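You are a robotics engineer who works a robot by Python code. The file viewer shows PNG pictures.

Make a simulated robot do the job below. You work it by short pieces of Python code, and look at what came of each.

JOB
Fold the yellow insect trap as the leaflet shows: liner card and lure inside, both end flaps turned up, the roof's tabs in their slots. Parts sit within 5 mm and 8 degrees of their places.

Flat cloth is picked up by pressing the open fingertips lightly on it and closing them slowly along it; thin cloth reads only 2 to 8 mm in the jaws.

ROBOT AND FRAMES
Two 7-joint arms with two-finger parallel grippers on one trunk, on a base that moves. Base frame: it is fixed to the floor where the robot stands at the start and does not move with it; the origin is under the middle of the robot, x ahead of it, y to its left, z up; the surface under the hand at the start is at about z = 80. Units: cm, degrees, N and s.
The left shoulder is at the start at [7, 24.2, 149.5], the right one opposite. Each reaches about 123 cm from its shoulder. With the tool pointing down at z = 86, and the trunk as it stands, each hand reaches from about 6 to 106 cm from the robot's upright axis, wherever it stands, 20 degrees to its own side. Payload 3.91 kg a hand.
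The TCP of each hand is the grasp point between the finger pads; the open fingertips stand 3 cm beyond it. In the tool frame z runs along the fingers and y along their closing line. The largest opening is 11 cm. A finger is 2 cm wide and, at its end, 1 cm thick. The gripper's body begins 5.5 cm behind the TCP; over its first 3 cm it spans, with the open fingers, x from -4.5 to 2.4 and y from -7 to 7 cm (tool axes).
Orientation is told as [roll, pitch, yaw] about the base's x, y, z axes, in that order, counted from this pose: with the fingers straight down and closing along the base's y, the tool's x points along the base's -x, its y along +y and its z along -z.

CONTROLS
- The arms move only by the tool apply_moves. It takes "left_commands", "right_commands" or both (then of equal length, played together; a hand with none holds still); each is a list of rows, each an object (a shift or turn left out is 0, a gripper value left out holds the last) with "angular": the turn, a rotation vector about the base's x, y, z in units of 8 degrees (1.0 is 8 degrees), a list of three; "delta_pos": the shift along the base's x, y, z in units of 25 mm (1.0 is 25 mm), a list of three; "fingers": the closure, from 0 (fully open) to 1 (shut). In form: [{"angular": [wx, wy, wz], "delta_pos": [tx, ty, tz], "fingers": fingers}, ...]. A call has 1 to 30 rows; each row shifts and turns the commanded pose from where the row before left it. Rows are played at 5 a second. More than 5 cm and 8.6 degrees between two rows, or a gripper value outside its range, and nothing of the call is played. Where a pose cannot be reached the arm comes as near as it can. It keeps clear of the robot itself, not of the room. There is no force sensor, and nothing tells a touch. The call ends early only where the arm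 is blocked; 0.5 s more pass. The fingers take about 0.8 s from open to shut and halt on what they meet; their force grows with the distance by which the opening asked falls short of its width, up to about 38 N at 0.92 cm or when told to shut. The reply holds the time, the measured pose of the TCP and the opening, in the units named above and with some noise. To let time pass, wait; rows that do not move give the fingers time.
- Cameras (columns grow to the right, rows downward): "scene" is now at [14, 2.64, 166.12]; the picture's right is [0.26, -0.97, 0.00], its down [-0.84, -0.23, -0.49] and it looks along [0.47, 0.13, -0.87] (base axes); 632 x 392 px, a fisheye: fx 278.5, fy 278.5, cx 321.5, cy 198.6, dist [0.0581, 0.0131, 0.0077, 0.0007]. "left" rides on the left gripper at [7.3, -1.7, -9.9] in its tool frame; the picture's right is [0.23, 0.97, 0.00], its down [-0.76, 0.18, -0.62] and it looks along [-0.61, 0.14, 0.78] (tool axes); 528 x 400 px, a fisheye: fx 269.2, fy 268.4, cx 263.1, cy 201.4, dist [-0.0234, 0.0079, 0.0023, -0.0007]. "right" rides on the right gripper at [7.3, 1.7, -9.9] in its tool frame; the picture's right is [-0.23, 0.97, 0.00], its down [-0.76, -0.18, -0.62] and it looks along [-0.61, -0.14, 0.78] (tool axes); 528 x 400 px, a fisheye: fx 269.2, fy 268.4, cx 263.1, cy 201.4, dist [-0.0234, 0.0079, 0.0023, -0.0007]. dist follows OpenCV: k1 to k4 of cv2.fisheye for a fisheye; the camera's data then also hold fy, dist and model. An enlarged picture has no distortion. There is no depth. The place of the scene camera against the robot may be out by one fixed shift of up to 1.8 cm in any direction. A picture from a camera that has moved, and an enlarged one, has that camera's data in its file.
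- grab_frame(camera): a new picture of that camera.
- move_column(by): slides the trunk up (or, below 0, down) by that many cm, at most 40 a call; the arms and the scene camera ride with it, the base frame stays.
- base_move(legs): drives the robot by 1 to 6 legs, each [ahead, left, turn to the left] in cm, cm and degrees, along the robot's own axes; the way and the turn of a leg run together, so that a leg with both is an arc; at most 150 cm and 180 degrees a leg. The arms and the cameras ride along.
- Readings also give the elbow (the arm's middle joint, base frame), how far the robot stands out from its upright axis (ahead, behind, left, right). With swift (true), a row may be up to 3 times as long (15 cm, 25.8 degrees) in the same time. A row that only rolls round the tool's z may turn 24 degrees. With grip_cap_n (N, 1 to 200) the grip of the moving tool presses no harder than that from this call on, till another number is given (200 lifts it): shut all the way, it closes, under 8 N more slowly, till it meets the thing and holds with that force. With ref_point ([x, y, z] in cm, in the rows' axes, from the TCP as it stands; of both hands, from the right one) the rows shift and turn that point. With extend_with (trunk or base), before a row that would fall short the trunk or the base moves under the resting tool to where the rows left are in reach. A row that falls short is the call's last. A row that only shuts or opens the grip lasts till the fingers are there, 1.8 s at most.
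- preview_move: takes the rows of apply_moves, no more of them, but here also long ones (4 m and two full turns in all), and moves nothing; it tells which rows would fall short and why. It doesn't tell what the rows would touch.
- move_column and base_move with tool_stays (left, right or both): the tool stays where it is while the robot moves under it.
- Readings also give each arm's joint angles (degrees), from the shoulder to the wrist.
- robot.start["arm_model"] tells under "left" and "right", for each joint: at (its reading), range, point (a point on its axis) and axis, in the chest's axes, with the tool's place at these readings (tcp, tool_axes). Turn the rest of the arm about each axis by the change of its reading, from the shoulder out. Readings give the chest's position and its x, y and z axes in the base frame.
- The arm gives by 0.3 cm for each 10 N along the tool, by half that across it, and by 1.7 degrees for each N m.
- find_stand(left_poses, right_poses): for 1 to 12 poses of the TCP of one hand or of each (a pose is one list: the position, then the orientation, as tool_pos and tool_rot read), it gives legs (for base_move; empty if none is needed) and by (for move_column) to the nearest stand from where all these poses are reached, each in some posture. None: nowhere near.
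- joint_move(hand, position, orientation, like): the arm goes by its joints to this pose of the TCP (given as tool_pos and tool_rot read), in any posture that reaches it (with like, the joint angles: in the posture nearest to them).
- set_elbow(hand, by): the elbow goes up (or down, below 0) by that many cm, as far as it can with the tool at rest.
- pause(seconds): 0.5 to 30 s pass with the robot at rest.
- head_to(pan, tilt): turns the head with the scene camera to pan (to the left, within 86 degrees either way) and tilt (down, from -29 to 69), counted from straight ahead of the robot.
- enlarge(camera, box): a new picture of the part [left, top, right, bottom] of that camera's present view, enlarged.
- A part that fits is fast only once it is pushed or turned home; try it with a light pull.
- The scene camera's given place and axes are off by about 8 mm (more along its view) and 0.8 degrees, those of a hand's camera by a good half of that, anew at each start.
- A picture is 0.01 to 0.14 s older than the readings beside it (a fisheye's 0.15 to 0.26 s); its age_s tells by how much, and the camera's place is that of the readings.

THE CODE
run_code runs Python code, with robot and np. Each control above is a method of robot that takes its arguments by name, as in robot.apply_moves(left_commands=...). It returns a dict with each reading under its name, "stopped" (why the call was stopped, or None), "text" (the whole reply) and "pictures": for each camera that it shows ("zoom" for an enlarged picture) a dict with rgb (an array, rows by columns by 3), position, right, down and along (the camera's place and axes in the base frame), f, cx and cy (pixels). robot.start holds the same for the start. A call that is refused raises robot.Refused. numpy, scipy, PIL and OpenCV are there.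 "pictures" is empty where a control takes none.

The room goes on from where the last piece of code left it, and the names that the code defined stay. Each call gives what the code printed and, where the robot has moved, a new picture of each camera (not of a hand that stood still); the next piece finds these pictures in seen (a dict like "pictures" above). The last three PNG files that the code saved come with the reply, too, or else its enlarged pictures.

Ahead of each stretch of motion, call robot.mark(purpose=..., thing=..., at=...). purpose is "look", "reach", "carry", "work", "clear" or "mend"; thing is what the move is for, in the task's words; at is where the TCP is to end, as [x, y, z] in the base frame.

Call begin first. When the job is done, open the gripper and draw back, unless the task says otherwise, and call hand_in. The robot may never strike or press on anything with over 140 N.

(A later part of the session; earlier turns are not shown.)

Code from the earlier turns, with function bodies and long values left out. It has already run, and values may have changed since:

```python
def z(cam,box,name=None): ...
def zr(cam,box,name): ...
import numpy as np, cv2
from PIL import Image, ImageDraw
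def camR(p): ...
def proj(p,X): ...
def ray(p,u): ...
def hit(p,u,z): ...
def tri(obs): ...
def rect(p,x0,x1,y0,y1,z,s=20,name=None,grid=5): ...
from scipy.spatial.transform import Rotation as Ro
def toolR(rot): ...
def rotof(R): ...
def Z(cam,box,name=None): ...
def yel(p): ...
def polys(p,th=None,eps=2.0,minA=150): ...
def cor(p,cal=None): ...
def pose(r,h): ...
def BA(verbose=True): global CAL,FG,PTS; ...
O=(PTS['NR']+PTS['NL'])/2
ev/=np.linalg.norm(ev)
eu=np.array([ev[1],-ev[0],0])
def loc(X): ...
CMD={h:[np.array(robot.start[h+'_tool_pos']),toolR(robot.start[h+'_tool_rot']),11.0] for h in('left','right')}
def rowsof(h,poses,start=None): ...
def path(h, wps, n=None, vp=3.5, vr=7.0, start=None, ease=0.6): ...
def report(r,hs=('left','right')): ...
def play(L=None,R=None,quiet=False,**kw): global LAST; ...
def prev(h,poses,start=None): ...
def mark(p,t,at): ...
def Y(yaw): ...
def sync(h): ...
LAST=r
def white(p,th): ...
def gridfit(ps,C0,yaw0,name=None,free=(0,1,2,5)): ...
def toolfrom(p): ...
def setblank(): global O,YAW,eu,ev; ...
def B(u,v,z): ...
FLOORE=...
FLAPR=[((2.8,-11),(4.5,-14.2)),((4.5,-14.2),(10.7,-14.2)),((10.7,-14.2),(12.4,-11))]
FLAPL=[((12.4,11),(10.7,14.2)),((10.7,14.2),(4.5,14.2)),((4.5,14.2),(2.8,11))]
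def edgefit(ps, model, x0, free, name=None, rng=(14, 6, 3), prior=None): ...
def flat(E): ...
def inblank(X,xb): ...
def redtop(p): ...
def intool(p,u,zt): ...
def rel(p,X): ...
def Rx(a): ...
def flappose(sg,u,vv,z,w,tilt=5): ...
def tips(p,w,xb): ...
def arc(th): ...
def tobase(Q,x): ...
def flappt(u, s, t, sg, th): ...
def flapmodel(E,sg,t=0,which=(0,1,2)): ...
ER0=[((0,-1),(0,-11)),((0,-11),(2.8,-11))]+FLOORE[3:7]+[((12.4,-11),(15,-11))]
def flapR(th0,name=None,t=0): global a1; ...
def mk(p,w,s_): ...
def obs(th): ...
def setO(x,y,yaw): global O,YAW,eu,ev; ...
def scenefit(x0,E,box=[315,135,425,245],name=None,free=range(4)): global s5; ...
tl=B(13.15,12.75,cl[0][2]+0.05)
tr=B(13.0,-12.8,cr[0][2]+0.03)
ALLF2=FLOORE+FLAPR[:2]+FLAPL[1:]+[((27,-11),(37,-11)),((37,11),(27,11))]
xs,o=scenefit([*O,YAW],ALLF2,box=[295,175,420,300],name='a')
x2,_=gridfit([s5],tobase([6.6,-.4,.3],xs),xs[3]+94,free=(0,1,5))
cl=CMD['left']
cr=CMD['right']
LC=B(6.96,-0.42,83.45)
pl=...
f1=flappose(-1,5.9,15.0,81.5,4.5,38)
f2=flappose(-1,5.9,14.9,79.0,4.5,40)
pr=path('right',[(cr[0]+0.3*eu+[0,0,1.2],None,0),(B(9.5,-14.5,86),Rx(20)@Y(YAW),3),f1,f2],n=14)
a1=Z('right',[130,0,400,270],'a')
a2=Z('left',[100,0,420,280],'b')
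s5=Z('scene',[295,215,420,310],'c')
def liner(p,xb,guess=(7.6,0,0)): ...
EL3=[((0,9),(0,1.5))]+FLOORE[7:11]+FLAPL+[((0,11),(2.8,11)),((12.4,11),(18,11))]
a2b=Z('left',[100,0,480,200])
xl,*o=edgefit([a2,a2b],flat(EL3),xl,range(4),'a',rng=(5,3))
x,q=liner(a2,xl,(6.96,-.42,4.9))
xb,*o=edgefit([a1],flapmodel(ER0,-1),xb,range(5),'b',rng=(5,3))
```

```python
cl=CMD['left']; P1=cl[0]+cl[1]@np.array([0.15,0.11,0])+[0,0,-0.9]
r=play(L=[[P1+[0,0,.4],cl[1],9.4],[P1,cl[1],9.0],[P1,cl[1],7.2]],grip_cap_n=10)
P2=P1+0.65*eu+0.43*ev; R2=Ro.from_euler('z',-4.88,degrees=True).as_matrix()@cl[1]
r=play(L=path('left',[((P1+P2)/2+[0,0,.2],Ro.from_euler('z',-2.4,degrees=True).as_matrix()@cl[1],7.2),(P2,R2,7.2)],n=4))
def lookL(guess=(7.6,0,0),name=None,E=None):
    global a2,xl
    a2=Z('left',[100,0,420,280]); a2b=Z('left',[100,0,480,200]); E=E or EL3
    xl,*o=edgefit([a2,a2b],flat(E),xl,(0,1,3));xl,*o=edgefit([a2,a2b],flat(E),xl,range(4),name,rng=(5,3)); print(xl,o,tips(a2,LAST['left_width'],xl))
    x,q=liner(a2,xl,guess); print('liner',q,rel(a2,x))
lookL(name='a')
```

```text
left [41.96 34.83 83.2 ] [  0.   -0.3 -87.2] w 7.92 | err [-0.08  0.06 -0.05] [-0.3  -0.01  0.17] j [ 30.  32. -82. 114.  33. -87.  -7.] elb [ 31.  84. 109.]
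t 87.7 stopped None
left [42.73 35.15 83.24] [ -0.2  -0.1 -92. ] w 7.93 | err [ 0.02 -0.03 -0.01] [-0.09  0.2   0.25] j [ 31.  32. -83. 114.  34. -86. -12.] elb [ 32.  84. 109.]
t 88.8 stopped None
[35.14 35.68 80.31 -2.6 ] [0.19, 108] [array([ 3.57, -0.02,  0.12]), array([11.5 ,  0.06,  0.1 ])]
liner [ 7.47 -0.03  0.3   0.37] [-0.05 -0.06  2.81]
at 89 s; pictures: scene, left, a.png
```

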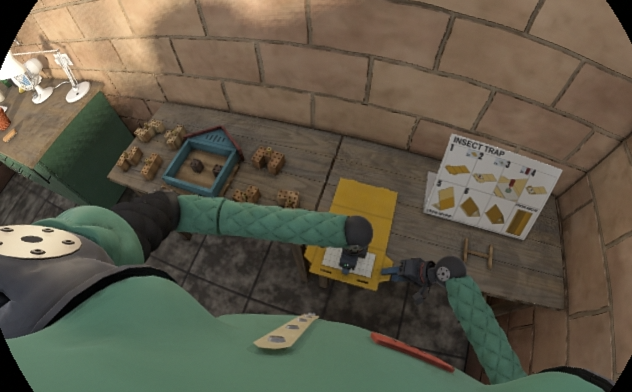

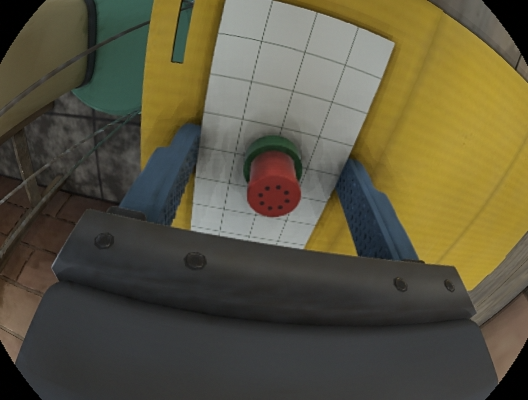

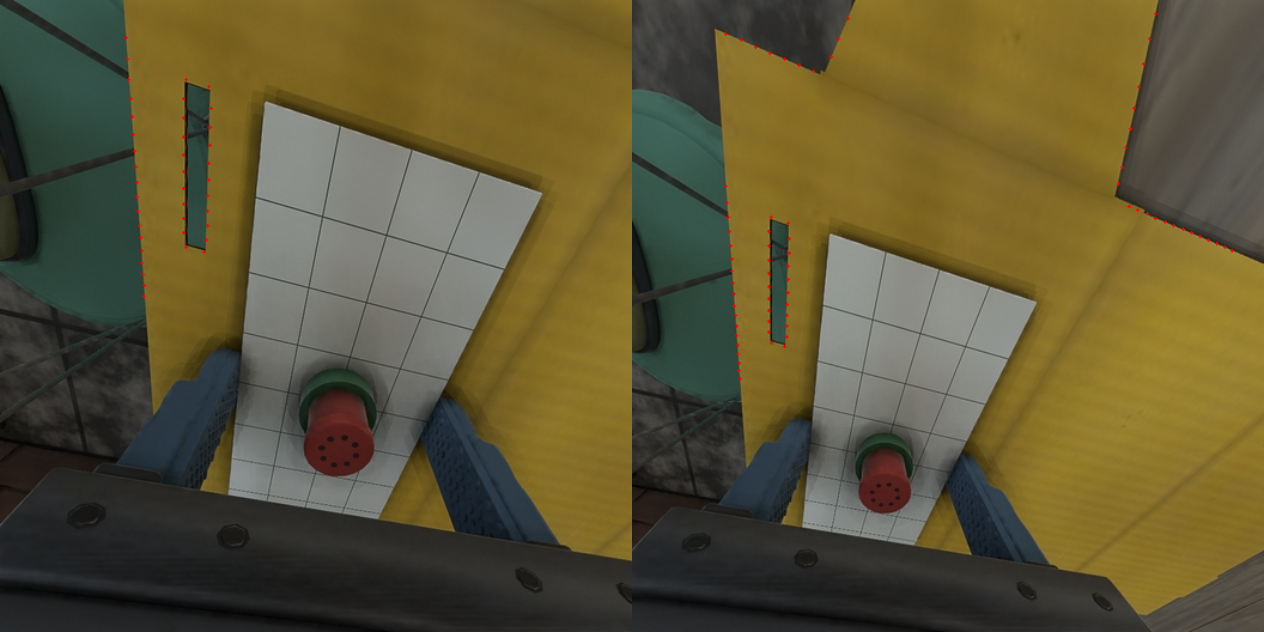

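```python
cl=CMD['left']; P1=cl[0]+0.1*eu
mark('reach','trap floor (hold it down)',P1+[0,0,-0.1])
r=play(L=[[P1+[0,0,.05],cl[1],7.2],[P1+[0,0,.05],cl[1],9.3],[P1+[0,0,-.4],cl[1],9.3],[P1+[0,0,-.85],cl[1],9.3]])
lookL()
def lookR(th,name=None,t=0,which=(0,1,2),E=None,rng=(14,6,3)):
    global a1,xb
    a1=Z('right',[130,0,400,270]); m=flapmodel(E or ER0,-1,t,which)
    xb=np.r_[xb[:4],th]; xb,*o=edgefit([a1],m,xb,(0,1,3,4),rng=rng);xb,*o=edgefit([a1],m,xb,range(5),name,rng=(5,3)); print(xb,o,tips(a1,LAST['right_width'],xb))
lookR(0)
```

```text
left [42.76 35.14 83.25] [  0.1  -0.1 -92. ] w 9.31 | err [-0.05 -0.03  0.85] [-0.1  -0.1   0.25] j [ 31.  32. -83. 114.  34. -86. -12.] elb [ 32.  84. 109.]
t 90.0 stopped None
[35.16 35.57 80.3  -2.16] [0.21, 108] [array([2.94, 0.08, 0.03]), array([12.25,  0.12,  0.05])]
liner [ 7.51 -0.01  0.25 -0.02] [-0.11 -0.09  2.79]
[35.07 35.47 80.15 -1.99  0.45] [0.13, 89] [array([  5.81, -14.98,  -1.16]), array([  5.79, -11.56,   1.72])]
at 90 s; pictures: scene, left, 191_zoom.png, 192_zoom.png, 193_zoom.png
```

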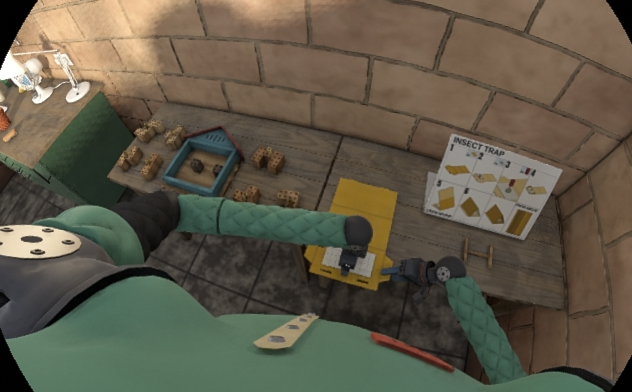

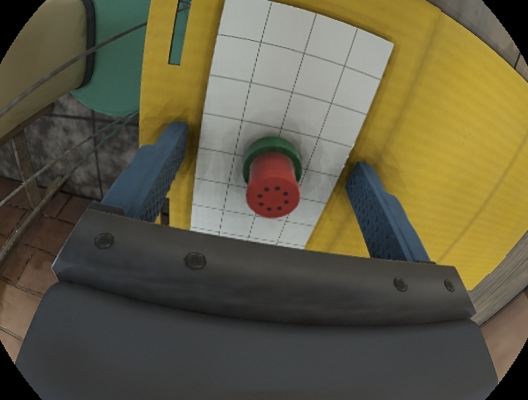

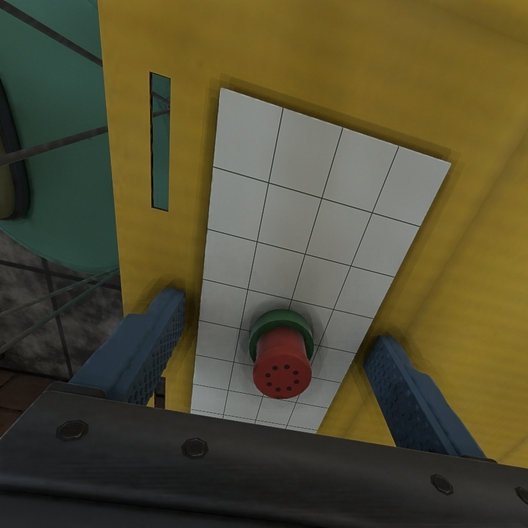

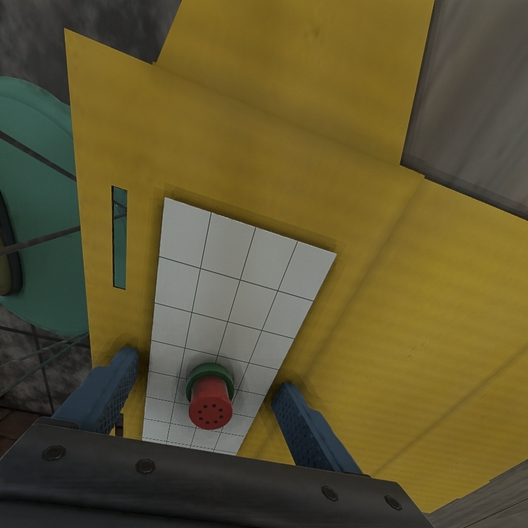

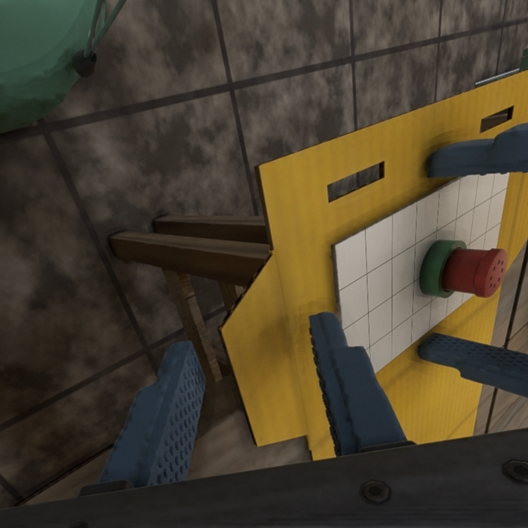

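```python
def ftip(th,e=1.2,al=40):
    t=np.radians(th); a=np.radians(al)
    if th<=90-al: return 3.2*np.cos(t)+.15*np.sin(t)-e*np.sin(a), 3.2*np.sin(t)-.15*np.cos(t)-e*np.cos(a)
    rr=3.2-e; return rr*np.cos(t)+.15*np.sin(t), rr*np.sin(t)-.15*np.cos(t)
def fpose(sg,th,e=1.2,u=5.9,back=0):
    s_,z_=ftip(th,e); return flappose(sg,u,11+s_+back,80.15+z_,4.5,40)
mark('work','right end flap',fpose(-1,100)[0])
r=play(R=[fpose(-1,0,back=1.0)]+[fpose(-1,t) for t in(0,6,14,23,32,41,50)])
report(r,['left'])
lookR(42,'a',rng=(25,12,6,3)); s5=Z('scene',[320,235,410,310],'b')
```

```text
right [40.57 22.53 85.43] [39.8 -0.3 -2.3] w 4.51 | err [0.15 0.05 0.1 ] [-0.21 -0.29 -0.13] j [-14.  33. -28. 119.  54. -66.  32.] elb [ -1. -19. 104.]
t 91.9 stopped None
left [42.79 35.1  83.25] [  0.1  -0.1 -92. ] w 9.31 | err [-0.02 -0.07  0.85] [-0.1  -0.1   0.25] j [ 31.  32. -83. 114.  34. -86. -12.] elb [ 32.  84. 109.]
t 91.9 stopped None
[35.26 35.41 80.23 -1.97 48.04] [0.15, 85] [array([  5.86, -12.55,   1.24]), array([ 5.85, -9.08,  4.12])]
at 92 s; pictures: scene, right, a.png, b.png
```

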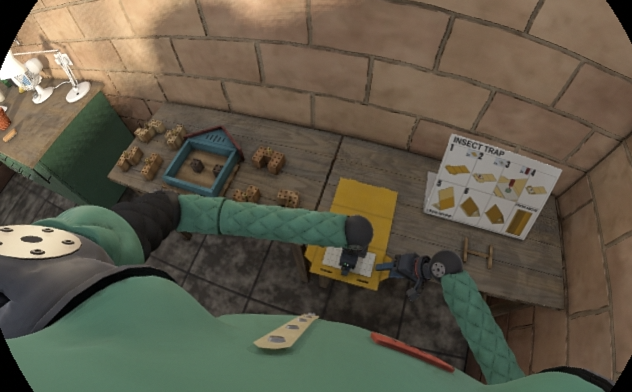

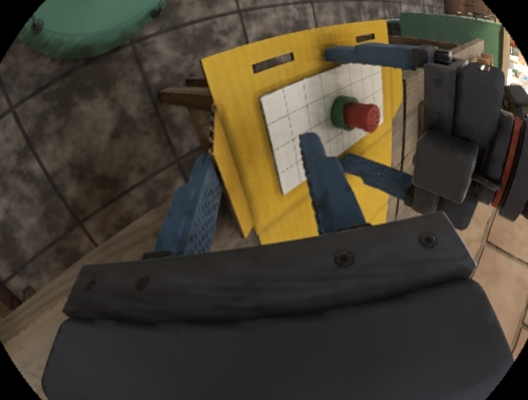

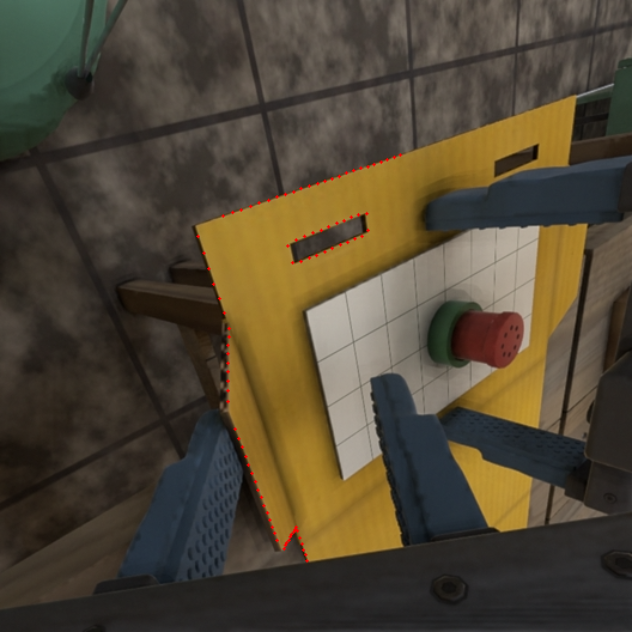

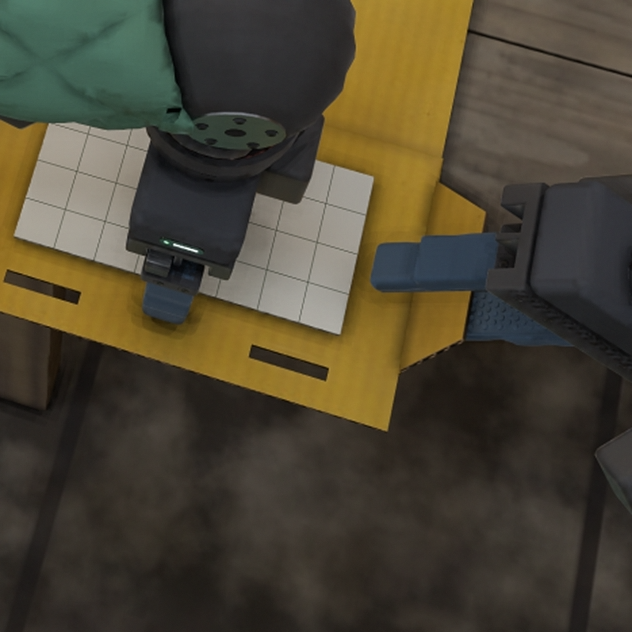

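```python
r=play(R=[fpose(-1,t) for t in(60,70,80,90,97,100)])
i1=Z('right',[160,40,320,200]); j1=Z('scene',[355,245,405,300])
mark('work','right end flap',fpose(-1,70)[0])
r=play(R=[fpose(-1,t) for t in(90,80,68)])
i2=Z('right',[160,40,320,200]); j2=Z('scene',[355,245,405,300])
Image.fromarray(np.vstack([np.hstack([i1['rgb'],i2['rgb']]),np.hstack([cv2.resize(j['rgb'],(528,528)) for j in(j1,j2)])])).save('a.png')
```

```text
right [40.58 24.23 86.02] [39.7 -0.3 -2.2] w 4.52 | err [0.1  0.15 0.13] [-0.31 -0.29 -0.03] j [-13.  32. -29. 120.  52. -66.  33.] elb [ -0. -18. 103.]
t 93.4 stopped None
right [40.61 23.22 85.82] [39.9 -0.3 -2.1] w 4.51 | err [0.17 0.23 0.13] [-0.11 -0.3   0.07] j [-14.  33. -28. 119.  53. -66.  33.] elb [ -1. -18. 104.]
t 94.4 stopped None
at 94 s; pictures: scene, right, a.png
```

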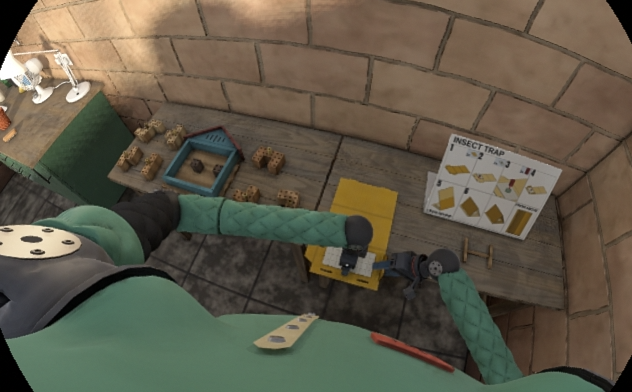

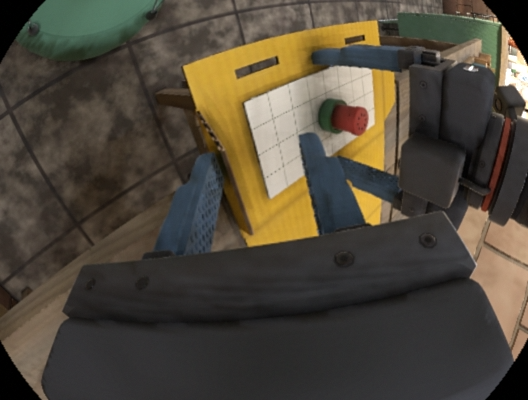

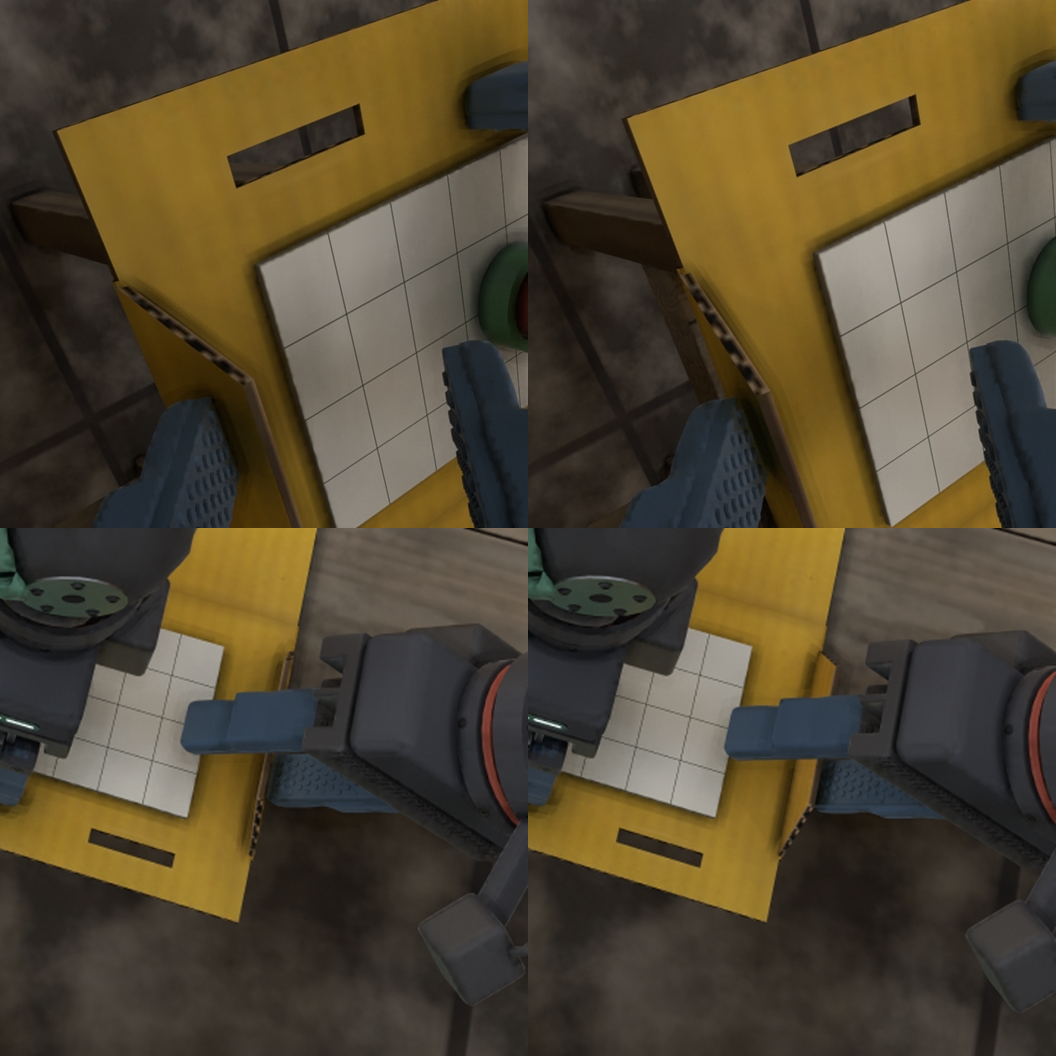

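```python
def inplane_u(p,px,u,xb):
    q=cor(p); o=inblank(q['position'],xb); d=inblank(q['position']+ray(q,px),xb)-o; return o+d*(u-o[0])/d[0]
def fang(p,px,xb,u=4.5):
    X=inplane_u(p,px,u,xb); s_,z_=abs(X[1])-11,X[2]+.15; return round(np.degrees(np.arctan2(z_,s_)),1),round(np.hypot(s_,z_),2)
ER1=[((0,-1),(0,-11)),((0,-11),(2.6,-11))]+FLOORE[3:7]
def fitR(p,E=ER1):
    x,*o=edgefit([p],flat(E),xb[:4],(0,1,3));x,*o=edgefit([p],flat(E),x,range(4),rng=(5,3)); return x
for p,px in((i1,(248,382)),(i2,(239,392))):
    x=fitR(p); print(x,fang(p,px,x),tips(p,4.5,x)[0])
```

```text
[35.23 35.54 79.92 -1.93] (np.float64(98.0), np.float64(3.4)) [  5.78 -10.97   2.21]
[35.31 35.3  79.98 -1.91] (np.float64(79.4), np.float64(3.42)) [  5.77 -11.76   2.07]
at 94 s; pictures: none, as the robot has not moved
```

```python
r=play(R=[fpose(-1,t) for t in(82,96,106,112,112.5)])
i1=Z('right',[160,40,320,200])
mark('clear','right end flap',fpose(-1,60)[0])
r=play(R=[fpose(-1,t) for t in(102,88)]+[fpose(-1,80,back=0.5),fpose(-1,80,back=1.0)])
i2=Z('right',[160,40,320,200]); j2=Z('scene',[355,245,405,300],'b')
Image.fromarray(np.hstack([i1['rgb'],i2['rgb']])).save('a.png')
```

```text
right [40.79 24.42 85.87] [39.8 -0.3 -2. ] w 4.52 | err [ 0.29 -0.09  0.07] [-0.21 -0.29  0.17] j [-13.  32. -29. 120.  52. -66.  34.] elb [ -0. -18. 103.]
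t 95.4 stopped None
right [40.51 22.63 85.87] [40.  -0.4 -2.2] w 4.51 | err [0.1  0.24 0.03] [-0.02 -0.4  -0.03] j [-14.  33. -27. 120.  54. -66.  32.] elb [ -1. -19. 104.]
t 96.6 stopped None
at 97 s; pictures: scene, right, b.png, a.png
```

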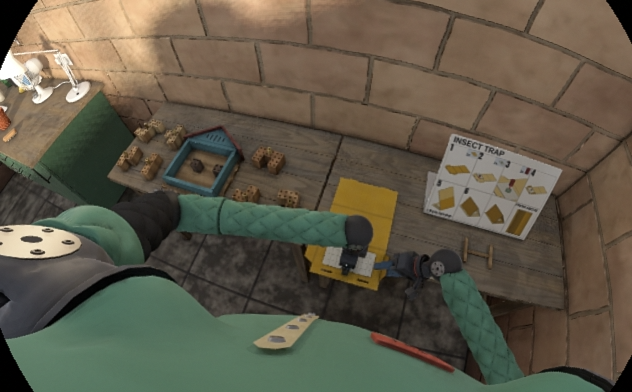

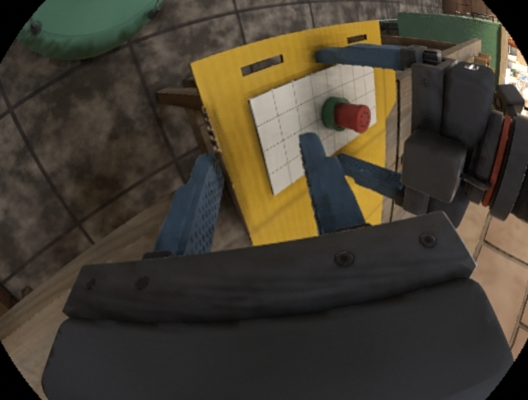

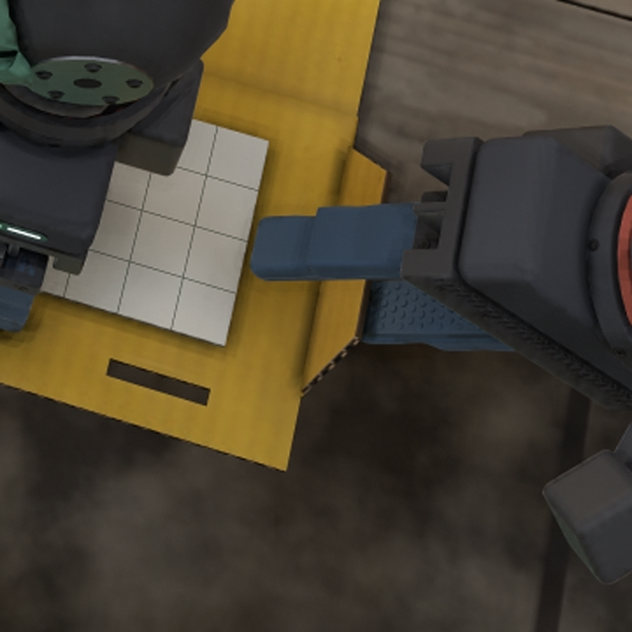

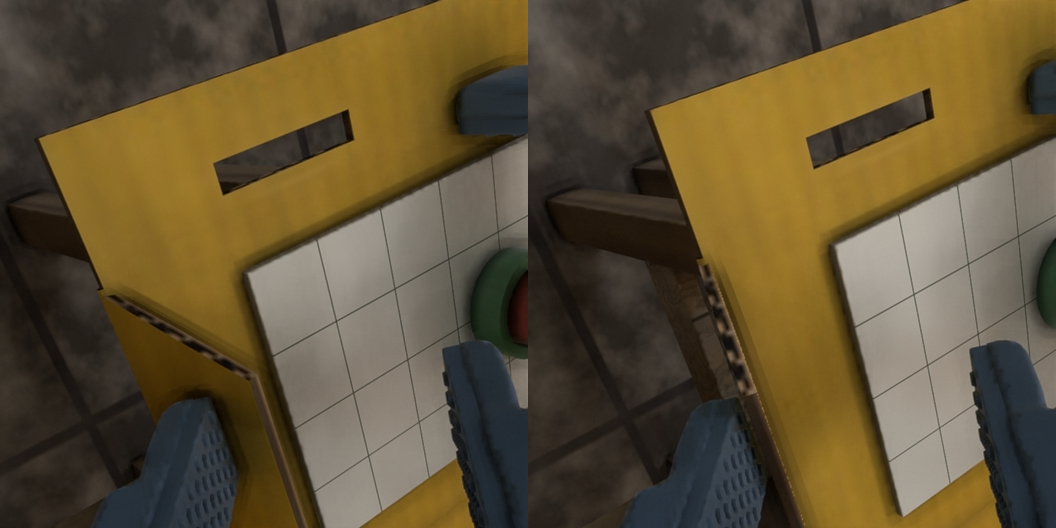

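```python
for p,px in((i1,(254,377)),(i2,(221,395))):
    x=fitR(p); print(x,fang(p,px,x),tips(p,4.5,x)[0])
r=play(R=[fpose(-1,80,back=1.6),fpose(-1,70,back=2.0)])
i3=Z('right',[160,40,320,200],'a'); j2=Z('scene',[355,245,405,300],'b')
```

```text
[35.29 35.47 79.93 -1.92] (np.float64(108.1), np.float64(3.38)) [  5.77 -10.59   2.14]
[35.17 35.32 79.99 -1.82] (np.float64(66.2), np.float64(3.42)) [  5.76 -12.27   2.11]
right [40.48 21.12 85.7 ] [40.  -0.3 -2.2] w 4.5 | err [ 0.12  0.06 -0.02] [-0.01 -0.3  -0.03] j [-14.  34. -26. 120.  55. -65.  31.] elb [ -1. -20. 105.]
t 97.4 stopped None
at 97 s; pictures: scene, right, a.png, b.png
```

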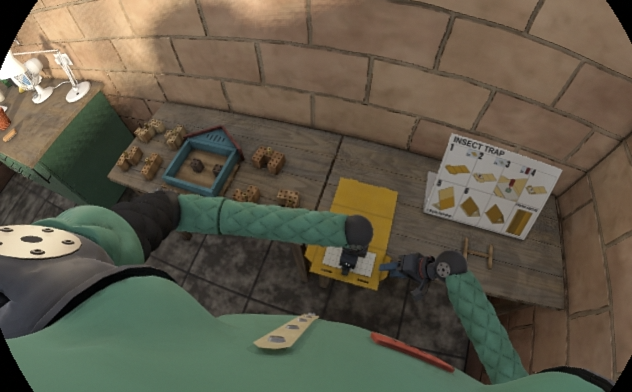

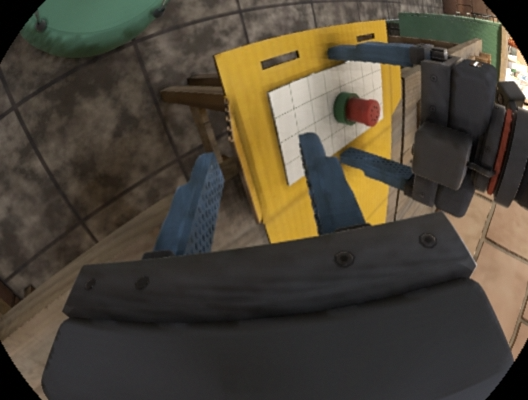

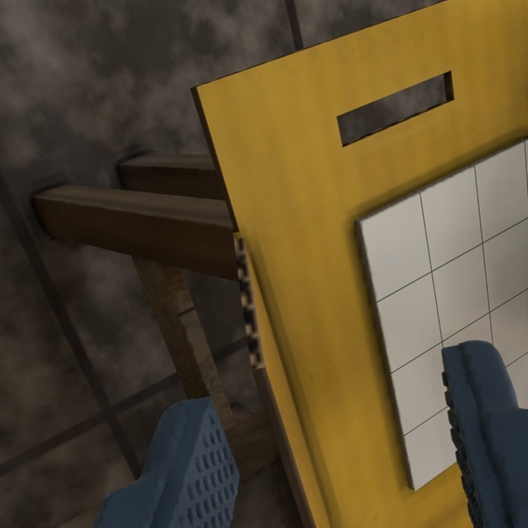

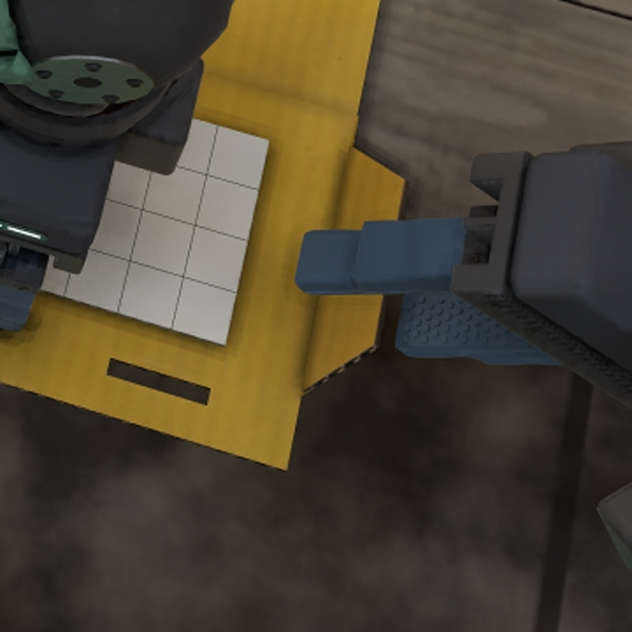

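```python
x=fitR(i3); print(x,fang(i3,(258,367),x))
def fpose2(sg,th,al=32,rr=2.25,u=5.9,back=0):
    t=np.radians(th); s_,z_=rr*np.cos(t)+.15*np.sin(t), rr*np.sin(t)-.15*np.cos(t)
    return flappose(sg,u,11+s_+back,80.15+z_,4.5,al)
mark('work','right end flap',fpose2(-1,146)[0])
r=play(R=[fpose2(-1,t,al) for t,al in((60,38),(80,36),(100,34),(118,32),(132,32),(142,32),(146,32))])
i1=Z('right',[160,40,320,200],'a'); j2=Z('scene',[355,245,405,300],'b')
```

```text
[35.09 35.3  79.84 -1.94] (np.float64(55.1), np.float64(3.37))
right [40.57 26.33 85.36] [31.9 -0.1 -2.2] w 4.51 | err [0.01 0.15 0.09] [-0.1  -0.1  -0.03] j [-11.  30. -32. 120.  42. -73.  40.] elb [  1. -15. 102.]
t 99.3 stopped None
at 99 s; pictures: scene, right, a.png, b.png
```

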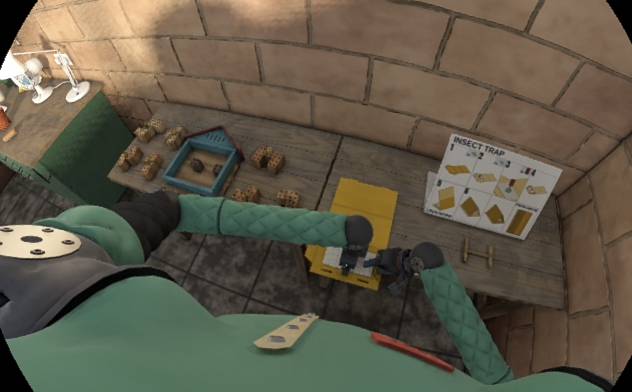

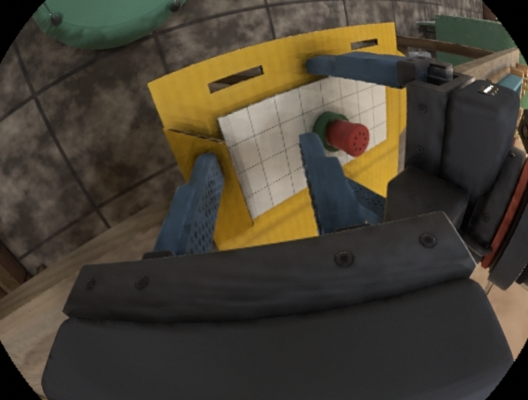

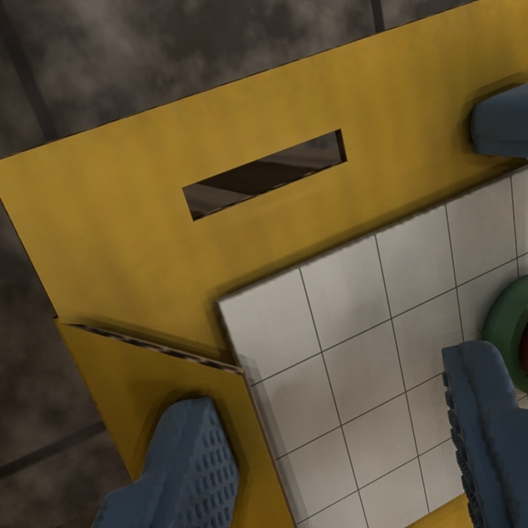

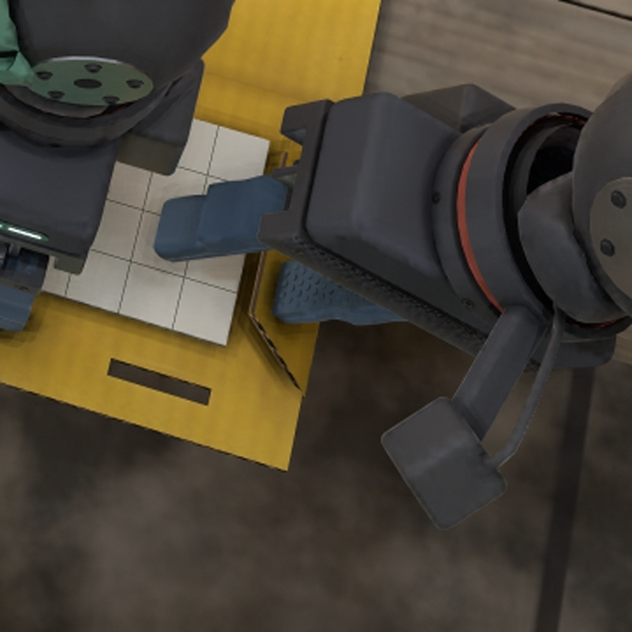

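```python
x=fitR(i1); print(x,fang(i1,(243,372),x),tips(i1,4.5,x)[0])
mark('clear','right end flap',fpose2(-1,70,back=.8)[0])
r=play(R=[fpose2(-1,t,32,back=b) for t,b in((136,0),(120,0),(102,0),(85,0.2),(75,0.7))])
i2=Z('right',[160,40,320,200],'a'); j2=Z('scene',[355,245,405,300],'b')
```

```text
[35.28 35.4  80.02 -1.85] (np.float64(140.6), np.float64(3.3)) [ 5.69 -9.22  1.71]
right [40.48 23.14 86.15] [32.1 -0.1 -2.1] w 4.49 | err [0.04 0.16 0.13] [ 0.1  -0.1   0.07] j [-12.  32. -30. 122.  45. -72.  39.] elb [  1. -18. 103.]
t 100.7 stopped None
at 101 s; pictures: scene, right, a.png, b.png
```

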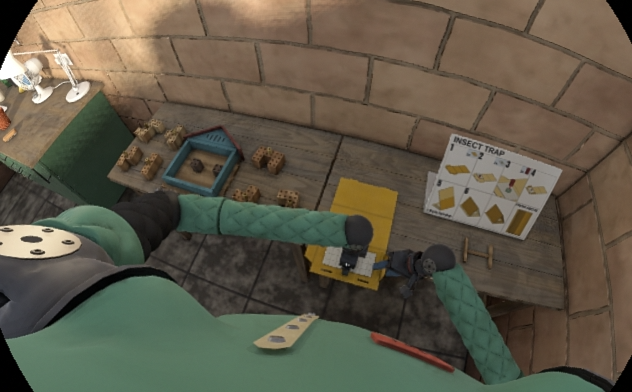

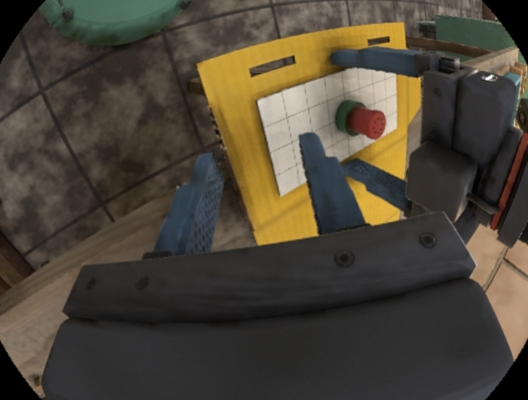

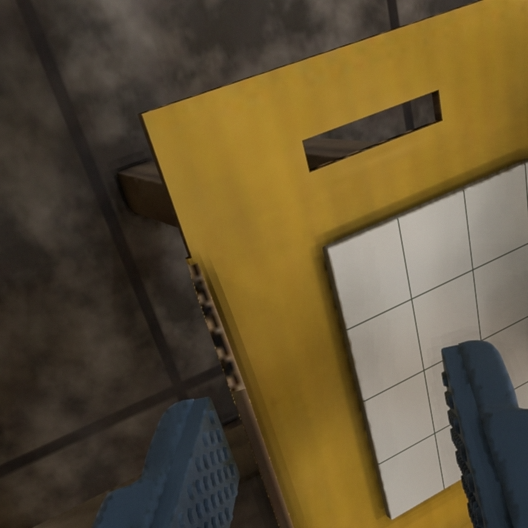

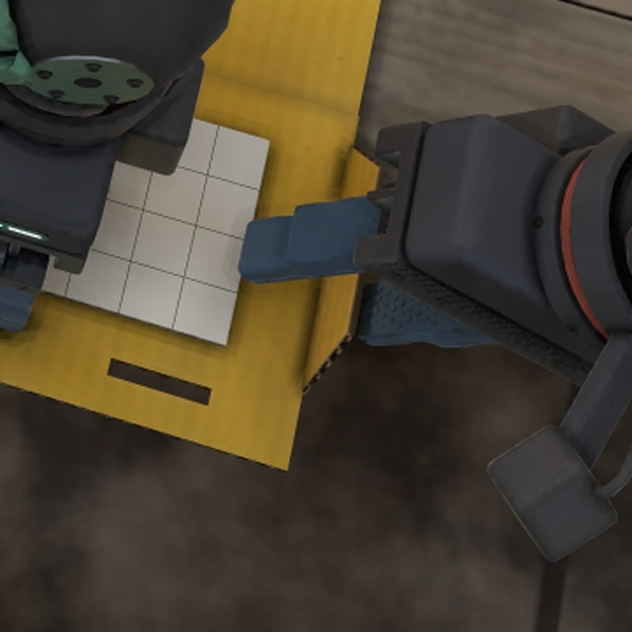

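```python
x=fitR(i2); print(x,fang(i2,(238,391),x),tips(i2,4.5,x)[0])
ES=[((0,-1),(0,-11)),((0,-11),(2.6,-11))]+FLOORE[3:7]+[((13,-11),(17,-11))]
xs,*o=edgefit([j2],flat(ES),[34.95,35.25,80.3,-2.1],(0,1,3)); print(xs,o,fang(j2,(351,335),xs))
def rayb(p,px,x):
    q=cor(p); o=inblank(q['position'],x); d=inblank(q['position']+ray(q,px),x)-o; return o,d
def trib(obs):
    A=np.zeros((3,3));b=np.zeros(3)
    for p,px,x in obs:
        o,d=rayb(p,px,x); M=np.eye(3)-np.outer(d,d);A+=M;b+=M@o
    return np.linalg.solve(A,b)
print(trib([(i2,(238,391),x),(j2,(351,335),xs)]))
k=Z('right',[190,100,250,175],'a')
```

```text
[35.14 35.26 80.4  -1.87] (np.float64(73.9), np.float64(2.94)) [  5.66 -12.18   1.83]
[35.01 35.13 80.3  -2.07] [0.09, 61] (np.float64(73.6), np.float64(3.1))
[  4.47 -11.86   2.8 ]
at 101 s; pictures: a.png
```

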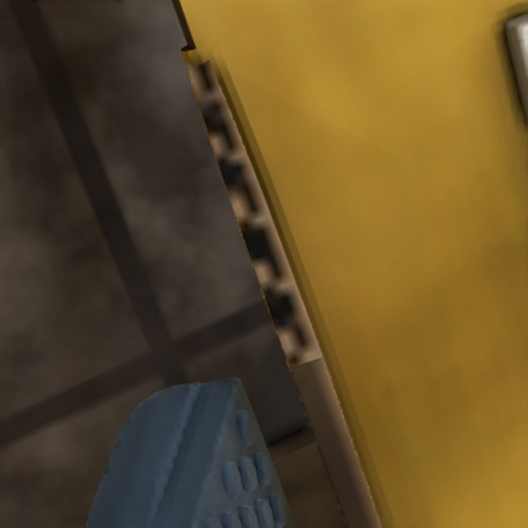

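```python
def fpose3(sg,th,al=32,u=5.9,w=3.0,back=0,tf=0.9):
    t=np.radians(th); a=np.radians(al)
    if th<=180-al: rr=2.25+0.3*np.clip((th-120)/28,0,1); s_,z_=rr*np.cos(t)+.15*np.sin(t), rr*np.sin(t)-.15*np.cos(t)
    else: rr=np.interp(th,[180-al,165],[2.55-tf,1.9]); s_,z_=rr*np.cos(t)+.15*np.sin(t)-tf*np.cos(a), rr*np.sin(t)-.15*np.cos(t)+tf*np.sin(a)
    return flappose(sg,u,11+s_+back,80.15+z_,w,al)
mark('work','right end flap',fpose3(-1,168)[0])
r=play(R=[fpose3(-1,t,w=w) for t,w in((75,4),(95,3.4),(115,3),(133,3),(147,3),(157,3),(164,3),(168,3))])
i1=Z('right',[160,40,320,200],'a'); j2=Z('scene',[355,245,405,300],'b')
```

```text
right [40.77 26.46 84.76] [31.8 -0.4 -2.2] w 3.03 | err [0.2  0.1  0.25] [-0.22 -0.39 -0.03] j [-11.  29. -33. 120.  41. -72.  40.] elb [  1. -15. 102.]
t 102.6 stopped None
at 103 s; pictures: scene, right, a.png, b.png
```

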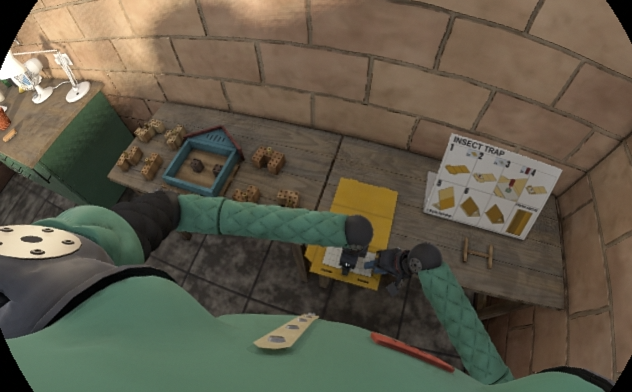

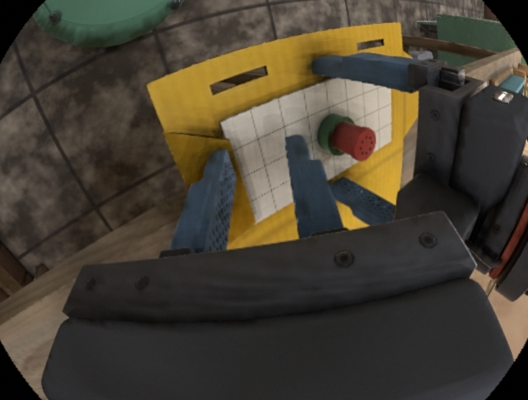

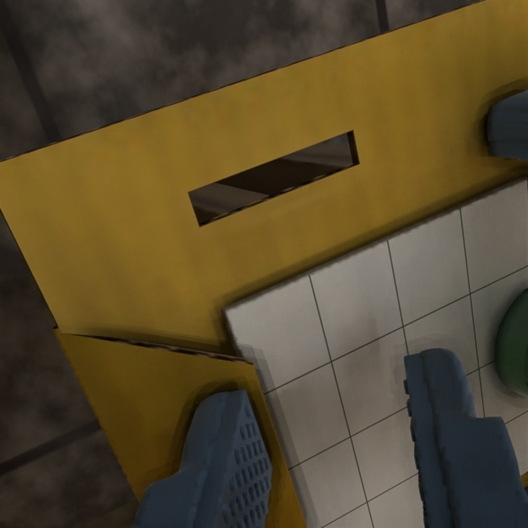

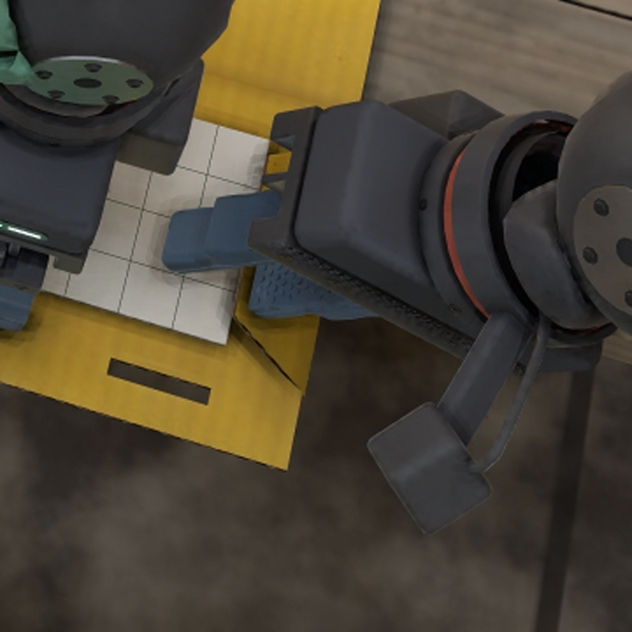

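```python
def fitR(p,E=ER1):
    x,*o=edgefit([p],flat(E),[35.2,35.4,80.12,-1.95],(0,1,3));x,*o=edgefit([p],flat(E),x,(0,1,3),rng=(5,3))
    x2,_=gridfit([p],tobase([7.55,0,.3],x),x[3]+90); 
    x[2]=x2[2]-.3; x,*o=edgefit([p],flat(E),x,(0,1,3),rng=(8,4,3)); return x
x=fitR(i1); print(x,fang(i1,(253,361),x),tips(i1,3.03,x)[0])
xs,*o=edgefit([j2],flat(ES[:-1]),[34.95,35.25,80.3,-2.1],(0,1,3))
X=trib([(i1,(253,361),x),(j2,(234,318),xs)]); print(X,np.degrees(np.arctan2(X[2]+.15,-X[1]-11)))
```

```text
[35.16 35.41 80.   -1.98] (np.float64(161.1), np.float64(3.23)) [ 5.72 -8.43  1.26]
[ 4.37 -8.02  1.14] 156.6437624413039
at 103 s; pictures: none, as the robot has not moved
```

```python
c=CMD['right']
r=play(R=[[c[0]+[0,0,-.16],c[1],3.0]]*2,quiet=True)
i1=Z('right',[160,40,320,200])
mark('clear','right end flap',fpose3(-1,80,back=.8)[0])
r=play(R=[fpose3(-1,t,back=b) for t,b in((158,0),(145,0),(126,0),(106,0),(88,0.2),(80,0.8))])
i2=Z('right',[160,40,320,200]); j2=Z('scene',[355,245,405,300],'b'); Image.fromarray(np.hstack([i1['rgb'],i2['rgb']])).save('a.png')
```

```text
right [40.48 22.62 85.83] [31.8 -0.3 -2.2] w 2.99 | err [0.06 0.19 0.15] [-0.21 -0.29 -0.03] j [-12.  33. -30. 121.  45. -71.  38.] elb [  1. -19. 104.]
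t 104.8 stopped None
at 105 s; pictures: scene, right, b.png, a.png
```

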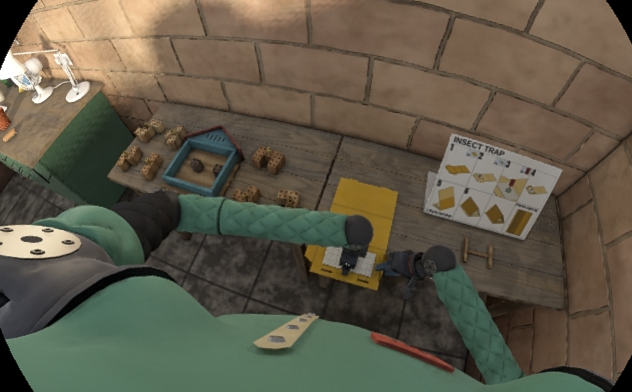

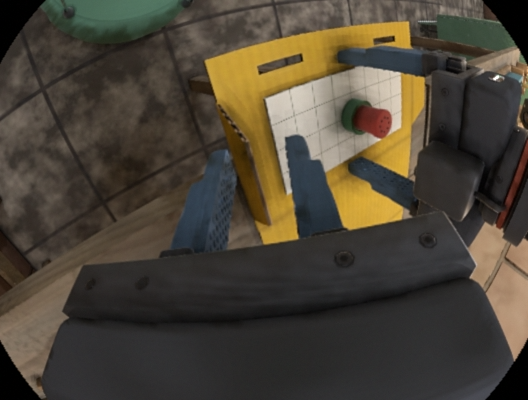

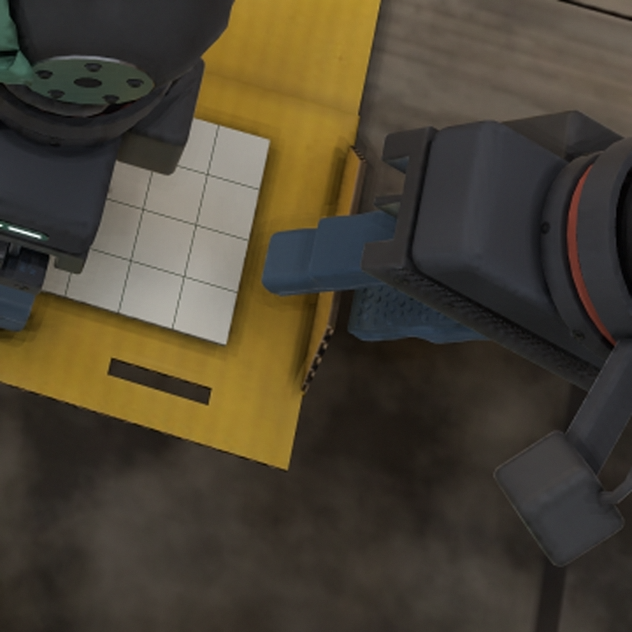

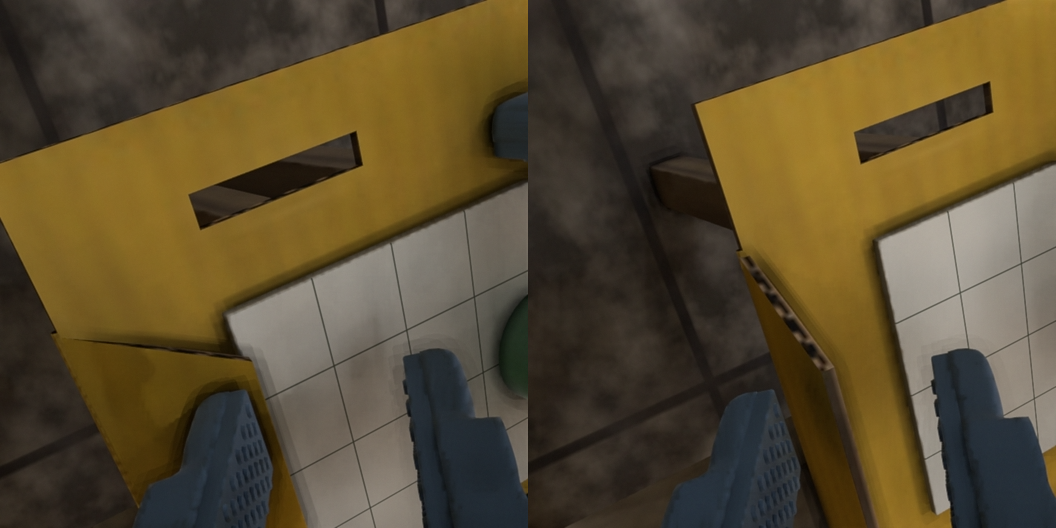

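```python
x=fitR(i1); print(x,fang(i1,(249,358),x),tips(i1,3.0,x)[0])
x=fitR(i2); print(x,fang(i2,(300,369),x))
xs,*o=edgefit([j2],flat(ES[:-1]),[34.95,35.25,80.3,-2.1],(0,1,3)); print(fang(j2,(331,327),xs))
X=trib([(i2,(300,369),x),(j2,(331,327),xs)]); print(X,np.degrees(np.arctan2(X[2]+.15,-X[1]-11)))
print(inplane_u(i2,(217,254),2.8,x),inplane_u(j2,(305,392),2.8,xs))
```

```text
[35.1  35.3  80.08 -1.88] (np.float64(169.3), np.float64(3.2)) [ 5.74 -8.33  0.99]
[35.39 35.08 80.06 -1.94] (np.float64(87.5), np.float64(3.25))
(np.float64(87.5), np.float64(3.15))
[  4.49 -11.13   3.08] 87.66139426506149
[  2.8  -11.     0.07] [  2.8  -11.07   0.15]
at 105 s; pictures: none, as the robot has not moved
```

```python
setO(35.08,35.35,-2.05)
cl=CMD['left']; cr=CMD['right']
g1_=flappose(1,5.9,15.2,81.8,4.5,36); g2_=flappose(1,5.9,14.9,79.0,4.5,40)
pl=path('left',[(cl[0]+[0,0,2.2],None,9.3),(B(7.2,7,88.5),Y(YAW-70),8),(B(6.3,14.5,88),Rx(-18)@Y(YAW-20),5),g1_,g2_],n=20)
pr=path('right',[(cr[0]+[0,-0.6,2.5],None,3),(B(7,-11.5,90),Rx(14)@Y(YAW+35),7),(B(7.55,-5.5,88.5),Y(YAW+80),9.3),(B(7.55,-0.5,86),Y(YAW+90),9.3),(B(7.55,-0.3,84.2),None,9.3)],n=20)
n=max(len(pl),len(pr)); print(len(pl),len(pr))
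print([round(np.linalg.norm(pl[min(i,len(pl)-1)][0]-pr[min(i,len(pr)-1)][0])) for i in range(n)])
pad=lambda p:p+[p[-1]]*(n-len(p))
print(robot.preview_move(left_commands=rowsof('left',pad(pl)),right_commands=rowsof('right',pad(pr)))['text'])
```

```text
20 20
[14, 14, 15, 17, 19, 20, 21, 22, 23, 23, 24, 24, 23, 23, 22, 21, 19, 16, 16, 16]
every row is in reach
at 105 s; pictures: scene
```

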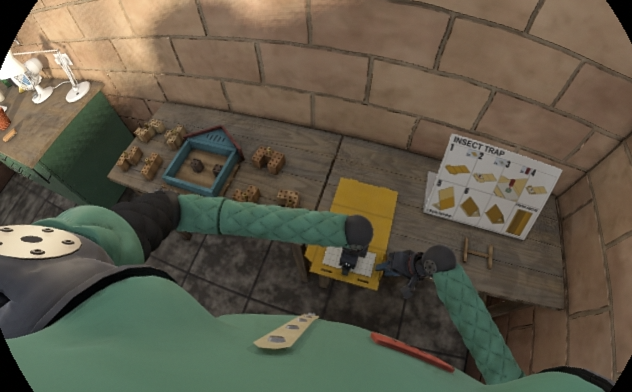

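```python
mark('reach','left end flap (right hand holds the floor)',g2_[0])
r=play(L=pl,R=pr)
EL0=[((0,11),(0,1)),((2.6,11),(0,11))]+FLOORE[7:11]
def fitH(p,E,x0,guess=(7.55,0,0),name=None):
    x,*o=edgefit([p],flat(E),x0,(0,1,3),rng=(20,10,5));x2,_=gridfit([p],tobase([guess[0],guess[1],.3],x),x[3]+90+guess[2])
    x[2]=x2[2]-.28; x,*o=edgefit([p],flat(E),x,(0,1,3),name,rng=(8,4,3)); return x,np.r_[inblank(x2,x),x2[5]-x[3]],o
a2=Z('left',[130,0,400,270]); xl,q,o=fitH(a2,EL0+FLAPL,[35.15,35.55,80.3,-2.1],name='a'); print(xl,q,o,tips(a2,4.5,xl))
a1=Z('right',[100,0,420,280]); xb,q,o=fitH(a1,[((0,-1.5),(0,-9))]+FLOORE[3:7],[35.15,35.4,80.1,-2.0],name='b'); print(xb,q,o,tips(a1,9.3,xb))
```

```text
left [41.53 50.34 82.83] [-40.   -0.1  -1.9] w 4.57 | err [0.01 0.11 0.09] [-0.   -0.1   0.15] j [  3.  52. -51. 115.  67. -46.  34.] elb [ 11.  99. 114.]
right [42.94 34.82 84.03] [-0.3 -0.1 88. ] w 9.29 | err [ 0.33  0.04 -0.17] [ 0.09 -0.3   0.05] j [ 20.  27. -70. 114.  27. -94. -16.] elb [ 25. -12. 103.]
t 110.0 stopped None
[35.17 35.27 80.29 -2.18] [ 7.52 -0.02  0.28 -0.01] [0.29, 84] [array([ 5.81, 11.78,  1.71]), array([ 5.8 , 15.22, -1.19])]
[35.23 35.05 79.95 -2.23] [ 7.53 -0.05  0.28  0.23] [0.37, 38] [array([12.27,  0.06,  1.02]), array([2.97, 0.01, 0.97])]
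at 110 s; pictures: scene, right, left, a.png, b.png
```

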